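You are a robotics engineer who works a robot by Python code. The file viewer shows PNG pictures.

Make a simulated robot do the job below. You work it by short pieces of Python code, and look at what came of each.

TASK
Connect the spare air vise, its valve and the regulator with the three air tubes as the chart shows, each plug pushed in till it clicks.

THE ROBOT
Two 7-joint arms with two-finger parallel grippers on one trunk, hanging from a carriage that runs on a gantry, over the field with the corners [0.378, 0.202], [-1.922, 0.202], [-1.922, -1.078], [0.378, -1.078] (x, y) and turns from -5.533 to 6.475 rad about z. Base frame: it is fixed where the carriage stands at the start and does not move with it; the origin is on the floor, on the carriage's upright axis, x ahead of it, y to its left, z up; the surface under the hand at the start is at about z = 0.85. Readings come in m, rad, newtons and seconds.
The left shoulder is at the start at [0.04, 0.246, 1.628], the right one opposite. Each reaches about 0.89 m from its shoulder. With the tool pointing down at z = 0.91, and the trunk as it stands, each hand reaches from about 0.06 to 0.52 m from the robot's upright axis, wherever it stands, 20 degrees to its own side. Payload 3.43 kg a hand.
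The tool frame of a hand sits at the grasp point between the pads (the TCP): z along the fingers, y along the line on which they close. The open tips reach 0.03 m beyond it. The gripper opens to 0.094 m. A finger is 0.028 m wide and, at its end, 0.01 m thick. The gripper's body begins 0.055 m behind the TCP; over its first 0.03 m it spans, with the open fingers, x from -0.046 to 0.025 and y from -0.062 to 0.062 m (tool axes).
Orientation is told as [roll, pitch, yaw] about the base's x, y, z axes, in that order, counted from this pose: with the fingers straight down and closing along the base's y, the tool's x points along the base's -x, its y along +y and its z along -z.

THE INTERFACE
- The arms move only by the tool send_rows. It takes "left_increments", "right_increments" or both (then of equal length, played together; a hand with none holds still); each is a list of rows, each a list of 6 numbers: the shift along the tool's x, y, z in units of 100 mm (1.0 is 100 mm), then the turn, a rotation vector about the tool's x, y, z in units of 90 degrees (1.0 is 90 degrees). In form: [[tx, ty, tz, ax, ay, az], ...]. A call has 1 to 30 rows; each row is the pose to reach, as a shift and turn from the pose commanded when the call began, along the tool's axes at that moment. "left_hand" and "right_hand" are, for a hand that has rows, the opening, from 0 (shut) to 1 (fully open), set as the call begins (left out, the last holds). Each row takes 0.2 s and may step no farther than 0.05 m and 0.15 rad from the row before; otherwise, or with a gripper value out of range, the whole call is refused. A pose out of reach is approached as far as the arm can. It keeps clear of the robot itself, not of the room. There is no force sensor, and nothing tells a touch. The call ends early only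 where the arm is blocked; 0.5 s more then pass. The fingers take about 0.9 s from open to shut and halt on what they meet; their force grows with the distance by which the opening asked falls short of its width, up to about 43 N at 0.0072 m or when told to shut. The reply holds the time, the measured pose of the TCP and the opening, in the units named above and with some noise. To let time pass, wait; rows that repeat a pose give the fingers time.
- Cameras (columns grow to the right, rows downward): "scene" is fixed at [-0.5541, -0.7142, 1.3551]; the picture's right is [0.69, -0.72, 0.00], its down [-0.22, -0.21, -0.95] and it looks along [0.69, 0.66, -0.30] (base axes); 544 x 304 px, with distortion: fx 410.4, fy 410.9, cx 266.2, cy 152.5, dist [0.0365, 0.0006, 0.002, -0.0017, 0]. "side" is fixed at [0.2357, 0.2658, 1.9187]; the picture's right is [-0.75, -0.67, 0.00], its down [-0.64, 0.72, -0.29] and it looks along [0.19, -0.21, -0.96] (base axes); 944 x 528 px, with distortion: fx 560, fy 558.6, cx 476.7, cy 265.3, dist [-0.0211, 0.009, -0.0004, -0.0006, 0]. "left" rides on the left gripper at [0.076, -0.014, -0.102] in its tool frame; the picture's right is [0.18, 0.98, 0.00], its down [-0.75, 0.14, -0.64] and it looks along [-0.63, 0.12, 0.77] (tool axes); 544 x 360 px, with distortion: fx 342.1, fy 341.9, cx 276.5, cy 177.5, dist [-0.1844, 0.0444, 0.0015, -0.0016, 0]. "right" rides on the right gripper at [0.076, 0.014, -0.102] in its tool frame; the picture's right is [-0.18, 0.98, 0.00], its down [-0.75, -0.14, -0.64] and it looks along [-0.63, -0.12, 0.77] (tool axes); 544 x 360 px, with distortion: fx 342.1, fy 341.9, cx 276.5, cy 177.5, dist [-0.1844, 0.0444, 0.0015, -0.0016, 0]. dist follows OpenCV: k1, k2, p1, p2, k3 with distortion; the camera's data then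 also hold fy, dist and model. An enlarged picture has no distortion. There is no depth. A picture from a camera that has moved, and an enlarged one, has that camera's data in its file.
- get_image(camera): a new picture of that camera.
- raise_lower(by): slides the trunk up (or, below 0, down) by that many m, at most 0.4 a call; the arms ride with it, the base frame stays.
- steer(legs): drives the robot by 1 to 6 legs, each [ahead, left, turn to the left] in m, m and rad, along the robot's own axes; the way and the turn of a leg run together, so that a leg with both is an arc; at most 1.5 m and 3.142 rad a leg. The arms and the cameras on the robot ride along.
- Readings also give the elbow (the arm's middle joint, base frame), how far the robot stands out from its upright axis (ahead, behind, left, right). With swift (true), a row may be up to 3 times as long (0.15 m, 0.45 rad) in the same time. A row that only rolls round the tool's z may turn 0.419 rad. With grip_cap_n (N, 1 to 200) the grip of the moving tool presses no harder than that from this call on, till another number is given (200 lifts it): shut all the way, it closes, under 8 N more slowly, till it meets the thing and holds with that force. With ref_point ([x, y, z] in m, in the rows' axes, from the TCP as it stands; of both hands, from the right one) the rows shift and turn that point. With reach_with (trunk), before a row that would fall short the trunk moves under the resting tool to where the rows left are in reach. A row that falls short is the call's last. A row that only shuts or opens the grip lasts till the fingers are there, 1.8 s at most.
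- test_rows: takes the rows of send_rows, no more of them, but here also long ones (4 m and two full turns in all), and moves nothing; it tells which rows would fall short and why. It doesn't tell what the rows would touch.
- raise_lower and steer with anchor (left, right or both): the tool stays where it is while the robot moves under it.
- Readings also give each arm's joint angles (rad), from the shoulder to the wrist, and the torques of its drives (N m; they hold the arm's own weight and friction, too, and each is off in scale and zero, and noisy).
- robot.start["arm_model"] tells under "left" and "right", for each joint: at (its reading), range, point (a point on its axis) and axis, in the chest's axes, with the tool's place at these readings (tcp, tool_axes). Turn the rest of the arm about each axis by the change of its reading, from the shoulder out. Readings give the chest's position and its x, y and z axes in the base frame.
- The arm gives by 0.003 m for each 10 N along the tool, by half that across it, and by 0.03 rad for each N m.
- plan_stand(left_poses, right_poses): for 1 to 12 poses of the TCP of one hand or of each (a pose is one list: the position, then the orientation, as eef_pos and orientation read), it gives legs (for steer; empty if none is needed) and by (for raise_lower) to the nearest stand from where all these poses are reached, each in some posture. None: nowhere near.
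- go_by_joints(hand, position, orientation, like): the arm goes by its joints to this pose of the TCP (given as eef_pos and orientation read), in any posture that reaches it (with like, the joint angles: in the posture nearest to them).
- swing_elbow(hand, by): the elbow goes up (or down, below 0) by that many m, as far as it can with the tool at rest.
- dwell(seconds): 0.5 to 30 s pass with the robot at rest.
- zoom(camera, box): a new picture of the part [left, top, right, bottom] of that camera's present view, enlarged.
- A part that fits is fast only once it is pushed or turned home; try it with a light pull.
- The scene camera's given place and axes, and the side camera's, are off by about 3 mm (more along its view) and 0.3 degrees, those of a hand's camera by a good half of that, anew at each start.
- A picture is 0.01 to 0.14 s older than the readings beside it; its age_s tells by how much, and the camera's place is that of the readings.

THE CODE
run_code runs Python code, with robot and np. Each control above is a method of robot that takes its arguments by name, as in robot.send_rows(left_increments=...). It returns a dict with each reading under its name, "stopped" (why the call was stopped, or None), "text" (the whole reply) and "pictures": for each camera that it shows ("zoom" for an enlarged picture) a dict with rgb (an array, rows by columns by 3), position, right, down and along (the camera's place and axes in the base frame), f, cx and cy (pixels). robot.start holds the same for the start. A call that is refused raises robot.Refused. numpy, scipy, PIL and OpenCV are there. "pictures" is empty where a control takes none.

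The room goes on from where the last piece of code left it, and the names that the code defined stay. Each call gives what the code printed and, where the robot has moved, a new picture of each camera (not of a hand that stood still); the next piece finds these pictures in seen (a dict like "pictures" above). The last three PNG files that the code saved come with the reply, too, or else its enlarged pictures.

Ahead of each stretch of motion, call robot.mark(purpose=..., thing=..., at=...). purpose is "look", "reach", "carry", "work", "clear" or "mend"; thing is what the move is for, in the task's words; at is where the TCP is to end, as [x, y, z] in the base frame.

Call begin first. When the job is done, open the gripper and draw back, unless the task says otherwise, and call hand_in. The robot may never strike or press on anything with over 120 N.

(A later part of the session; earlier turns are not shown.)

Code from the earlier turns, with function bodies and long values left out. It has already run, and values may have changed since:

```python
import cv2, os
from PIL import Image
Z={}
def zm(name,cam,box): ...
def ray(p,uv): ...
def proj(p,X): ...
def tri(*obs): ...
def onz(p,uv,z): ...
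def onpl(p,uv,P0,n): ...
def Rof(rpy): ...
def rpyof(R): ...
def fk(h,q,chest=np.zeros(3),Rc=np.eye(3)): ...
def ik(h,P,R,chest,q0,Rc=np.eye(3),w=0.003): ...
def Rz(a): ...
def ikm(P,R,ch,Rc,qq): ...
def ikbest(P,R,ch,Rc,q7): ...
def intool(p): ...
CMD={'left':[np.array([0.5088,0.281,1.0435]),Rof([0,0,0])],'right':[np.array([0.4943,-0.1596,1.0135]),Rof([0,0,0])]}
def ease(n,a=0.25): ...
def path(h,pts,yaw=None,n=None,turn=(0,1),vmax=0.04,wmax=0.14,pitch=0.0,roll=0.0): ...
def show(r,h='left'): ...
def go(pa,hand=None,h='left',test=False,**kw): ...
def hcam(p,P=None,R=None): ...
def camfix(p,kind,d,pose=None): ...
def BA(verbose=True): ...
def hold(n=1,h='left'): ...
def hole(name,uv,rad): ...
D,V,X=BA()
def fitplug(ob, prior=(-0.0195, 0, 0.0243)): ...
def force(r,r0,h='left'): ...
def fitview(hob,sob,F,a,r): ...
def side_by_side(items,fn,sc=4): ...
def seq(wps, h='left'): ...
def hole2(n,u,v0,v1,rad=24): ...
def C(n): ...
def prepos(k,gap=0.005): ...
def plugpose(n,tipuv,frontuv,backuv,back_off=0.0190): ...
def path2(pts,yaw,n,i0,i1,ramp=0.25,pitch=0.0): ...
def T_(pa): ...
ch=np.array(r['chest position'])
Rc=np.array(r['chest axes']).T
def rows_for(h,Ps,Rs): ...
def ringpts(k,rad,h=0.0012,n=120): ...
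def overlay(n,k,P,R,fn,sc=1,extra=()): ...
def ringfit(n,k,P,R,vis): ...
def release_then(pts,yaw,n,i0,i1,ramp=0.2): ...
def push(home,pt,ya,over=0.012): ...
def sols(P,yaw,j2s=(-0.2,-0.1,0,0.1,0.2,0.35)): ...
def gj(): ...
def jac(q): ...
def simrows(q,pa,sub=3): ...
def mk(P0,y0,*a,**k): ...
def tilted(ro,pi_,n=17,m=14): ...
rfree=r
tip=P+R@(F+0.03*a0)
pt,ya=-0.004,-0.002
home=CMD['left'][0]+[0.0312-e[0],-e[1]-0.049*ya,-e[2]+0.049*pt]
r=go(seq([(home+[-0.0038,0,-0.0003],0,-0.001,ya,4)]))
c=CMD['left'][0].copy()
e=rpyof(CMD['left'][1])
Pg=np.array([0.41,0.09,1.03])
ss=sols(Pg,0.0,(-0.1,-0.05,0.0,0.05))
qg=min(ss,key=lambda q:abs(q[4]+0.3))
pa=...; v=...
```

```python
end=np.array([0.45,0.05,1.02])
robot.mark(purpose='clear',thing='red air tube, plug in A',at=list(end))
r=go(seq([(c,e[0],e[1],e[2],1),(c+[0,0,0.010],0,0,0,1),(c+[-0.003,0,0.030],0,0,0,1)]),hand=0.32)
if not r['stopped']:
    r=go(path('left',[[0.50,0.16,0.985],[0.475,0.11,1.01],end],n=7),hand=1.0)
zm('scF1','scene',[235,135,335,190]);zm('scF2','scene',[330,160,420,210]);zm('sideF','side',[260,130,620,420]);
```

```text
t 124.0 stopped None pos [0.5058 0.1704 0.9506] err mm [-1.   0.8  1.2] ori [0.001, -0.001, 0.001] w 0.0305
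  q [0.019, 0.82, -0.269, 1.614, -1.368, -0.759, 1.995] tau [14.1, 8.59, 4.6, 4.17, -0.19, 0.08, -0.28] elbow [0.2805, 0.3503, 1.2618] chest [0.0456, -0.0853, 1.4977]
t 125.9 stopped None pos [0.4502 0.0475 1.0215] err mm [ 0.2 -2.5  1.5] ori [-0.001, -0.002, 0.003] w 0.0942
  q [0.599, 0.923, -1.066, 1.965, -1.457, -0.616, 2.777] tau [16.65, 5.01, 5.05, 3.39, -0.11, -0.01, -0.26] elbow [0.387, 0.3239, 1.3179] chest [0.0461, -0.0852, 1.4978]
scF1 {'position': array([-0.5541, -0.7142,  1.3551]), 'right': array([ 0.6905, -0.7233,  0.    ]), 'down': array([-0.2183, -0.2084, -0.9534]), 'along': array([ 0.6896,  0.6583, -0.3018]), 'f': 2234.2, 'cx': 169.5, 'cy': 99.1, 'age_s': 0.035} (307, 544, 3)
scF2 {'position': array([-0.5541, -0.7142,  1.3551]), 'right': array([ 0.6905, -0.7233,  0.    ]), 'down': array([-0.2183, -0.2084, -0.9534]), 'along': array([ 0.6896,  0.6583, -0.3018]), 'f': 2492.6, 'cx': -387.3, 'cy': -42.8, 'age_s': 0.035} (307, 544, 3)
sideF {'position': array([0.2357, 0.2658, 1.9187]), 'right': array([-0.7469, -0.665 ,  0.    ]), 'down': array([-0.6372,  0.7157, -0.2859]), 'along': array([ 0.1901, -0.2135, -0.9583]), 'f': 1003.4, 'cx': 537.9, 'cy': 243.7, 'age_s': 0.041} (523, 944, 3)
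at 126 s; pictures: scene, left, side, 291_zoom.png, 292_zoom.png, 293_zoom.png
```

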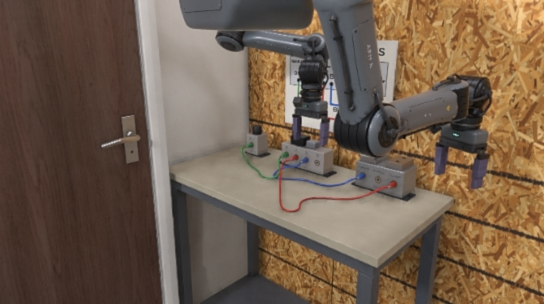

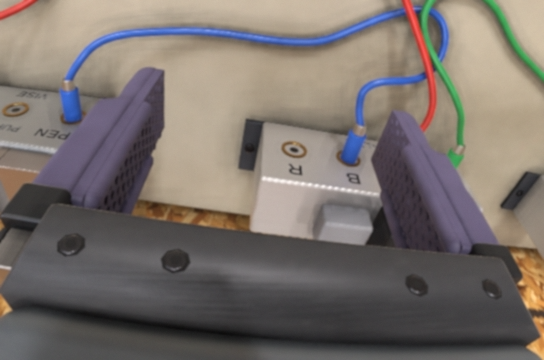

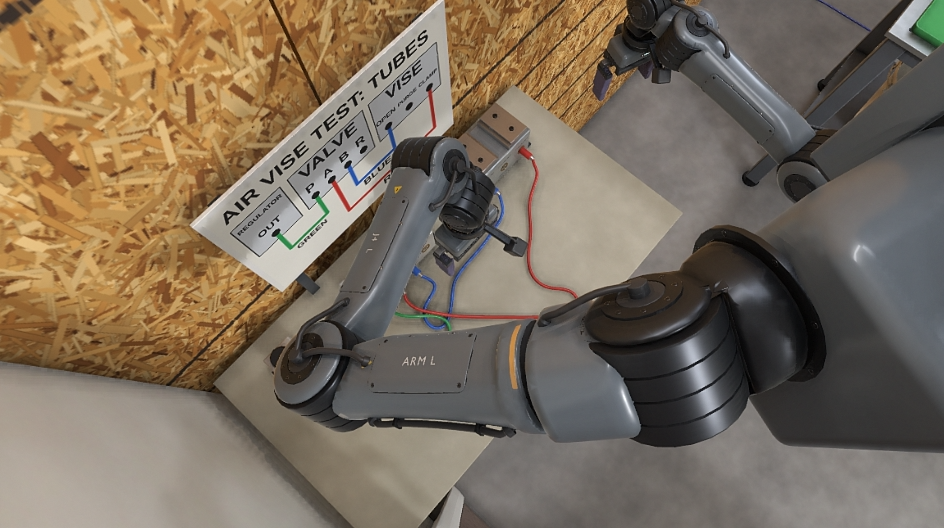

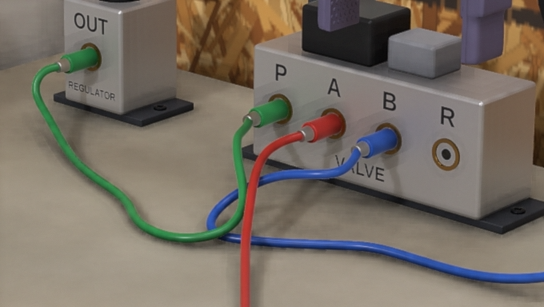

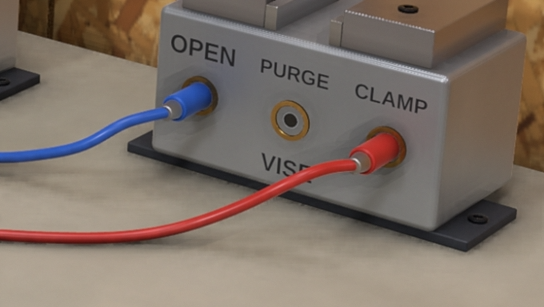

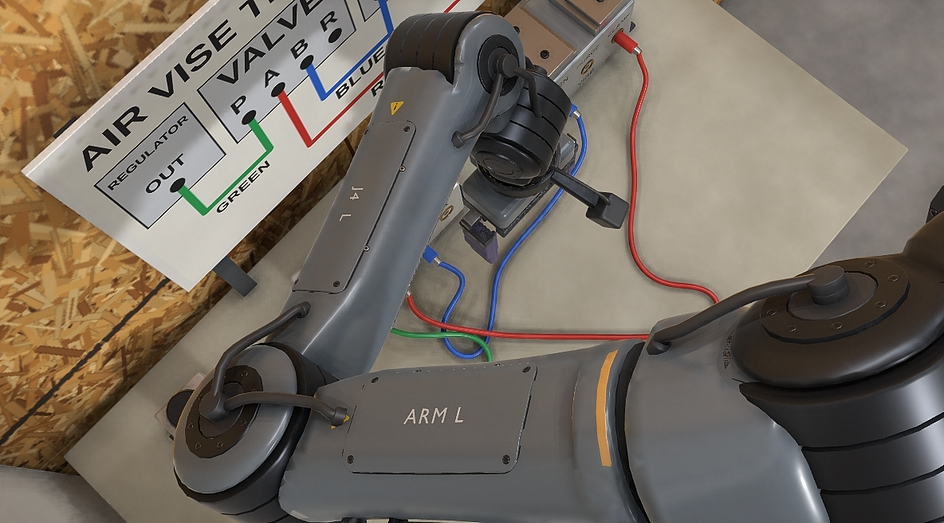

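```python
import io,contextlib
cases=[('OUT','sc30',[230,132,270,157]),('P','sc35',[268,140,308,165]),('A','sc45',[276,141,316,166]),('B','sc26',[285,143,325,168]),('OPEN','sc21',[340,162,380,187]),('CLAMP','sc40',[370,170,410,195])]
top=[];bot=[]
for k,old,box in cases:
    with contextlib.redirect_stdout(io.StringIO()): zm('scE'+k,'scene',box)
    u,v=np.round(proj(C(old),X[k]-[0.033,0,0])).astype(int)
    for n,l in((old,top),('scE'+k,bot)):
        im=cv2.resize(Z[n]['rgb'][v-60:v+35,u-25:u+100],None,fx=2,fy=2,interpolation=cv2.INTER_CUBIC).copy()
        cv2.drawMarker(im,(50,120),(255,255,0),0,14,1);cv2.putText(im,k,(4,14),0,0.5,(255,255,0));l.append(im)
Image.fromarray(np.vstack([np.hstack(top),np.hstack(bot)])).save('depths.png')
```

```text
at 126 s; pictures: depths.png
```

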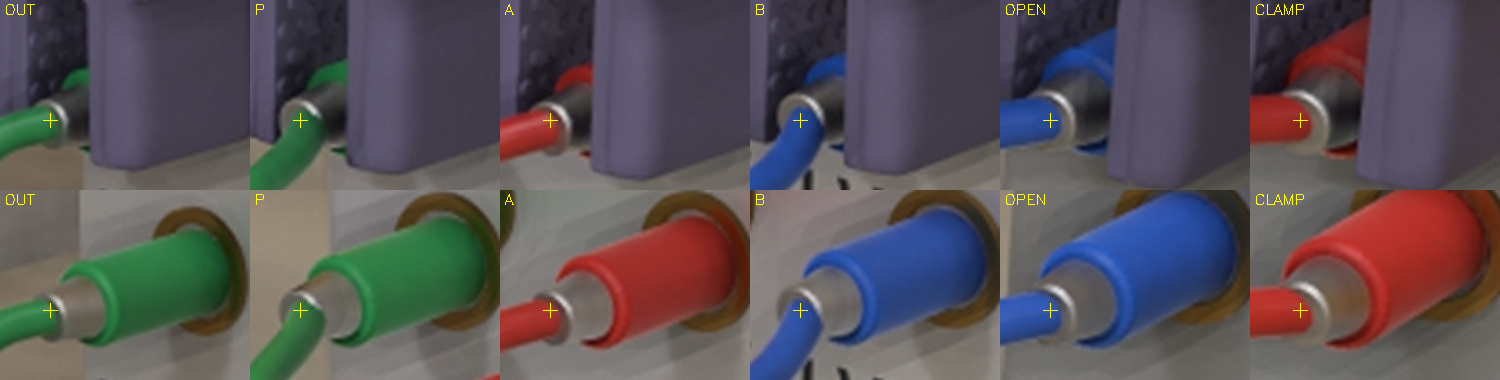

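Request:
hand_in()

```text
Handed in.
```

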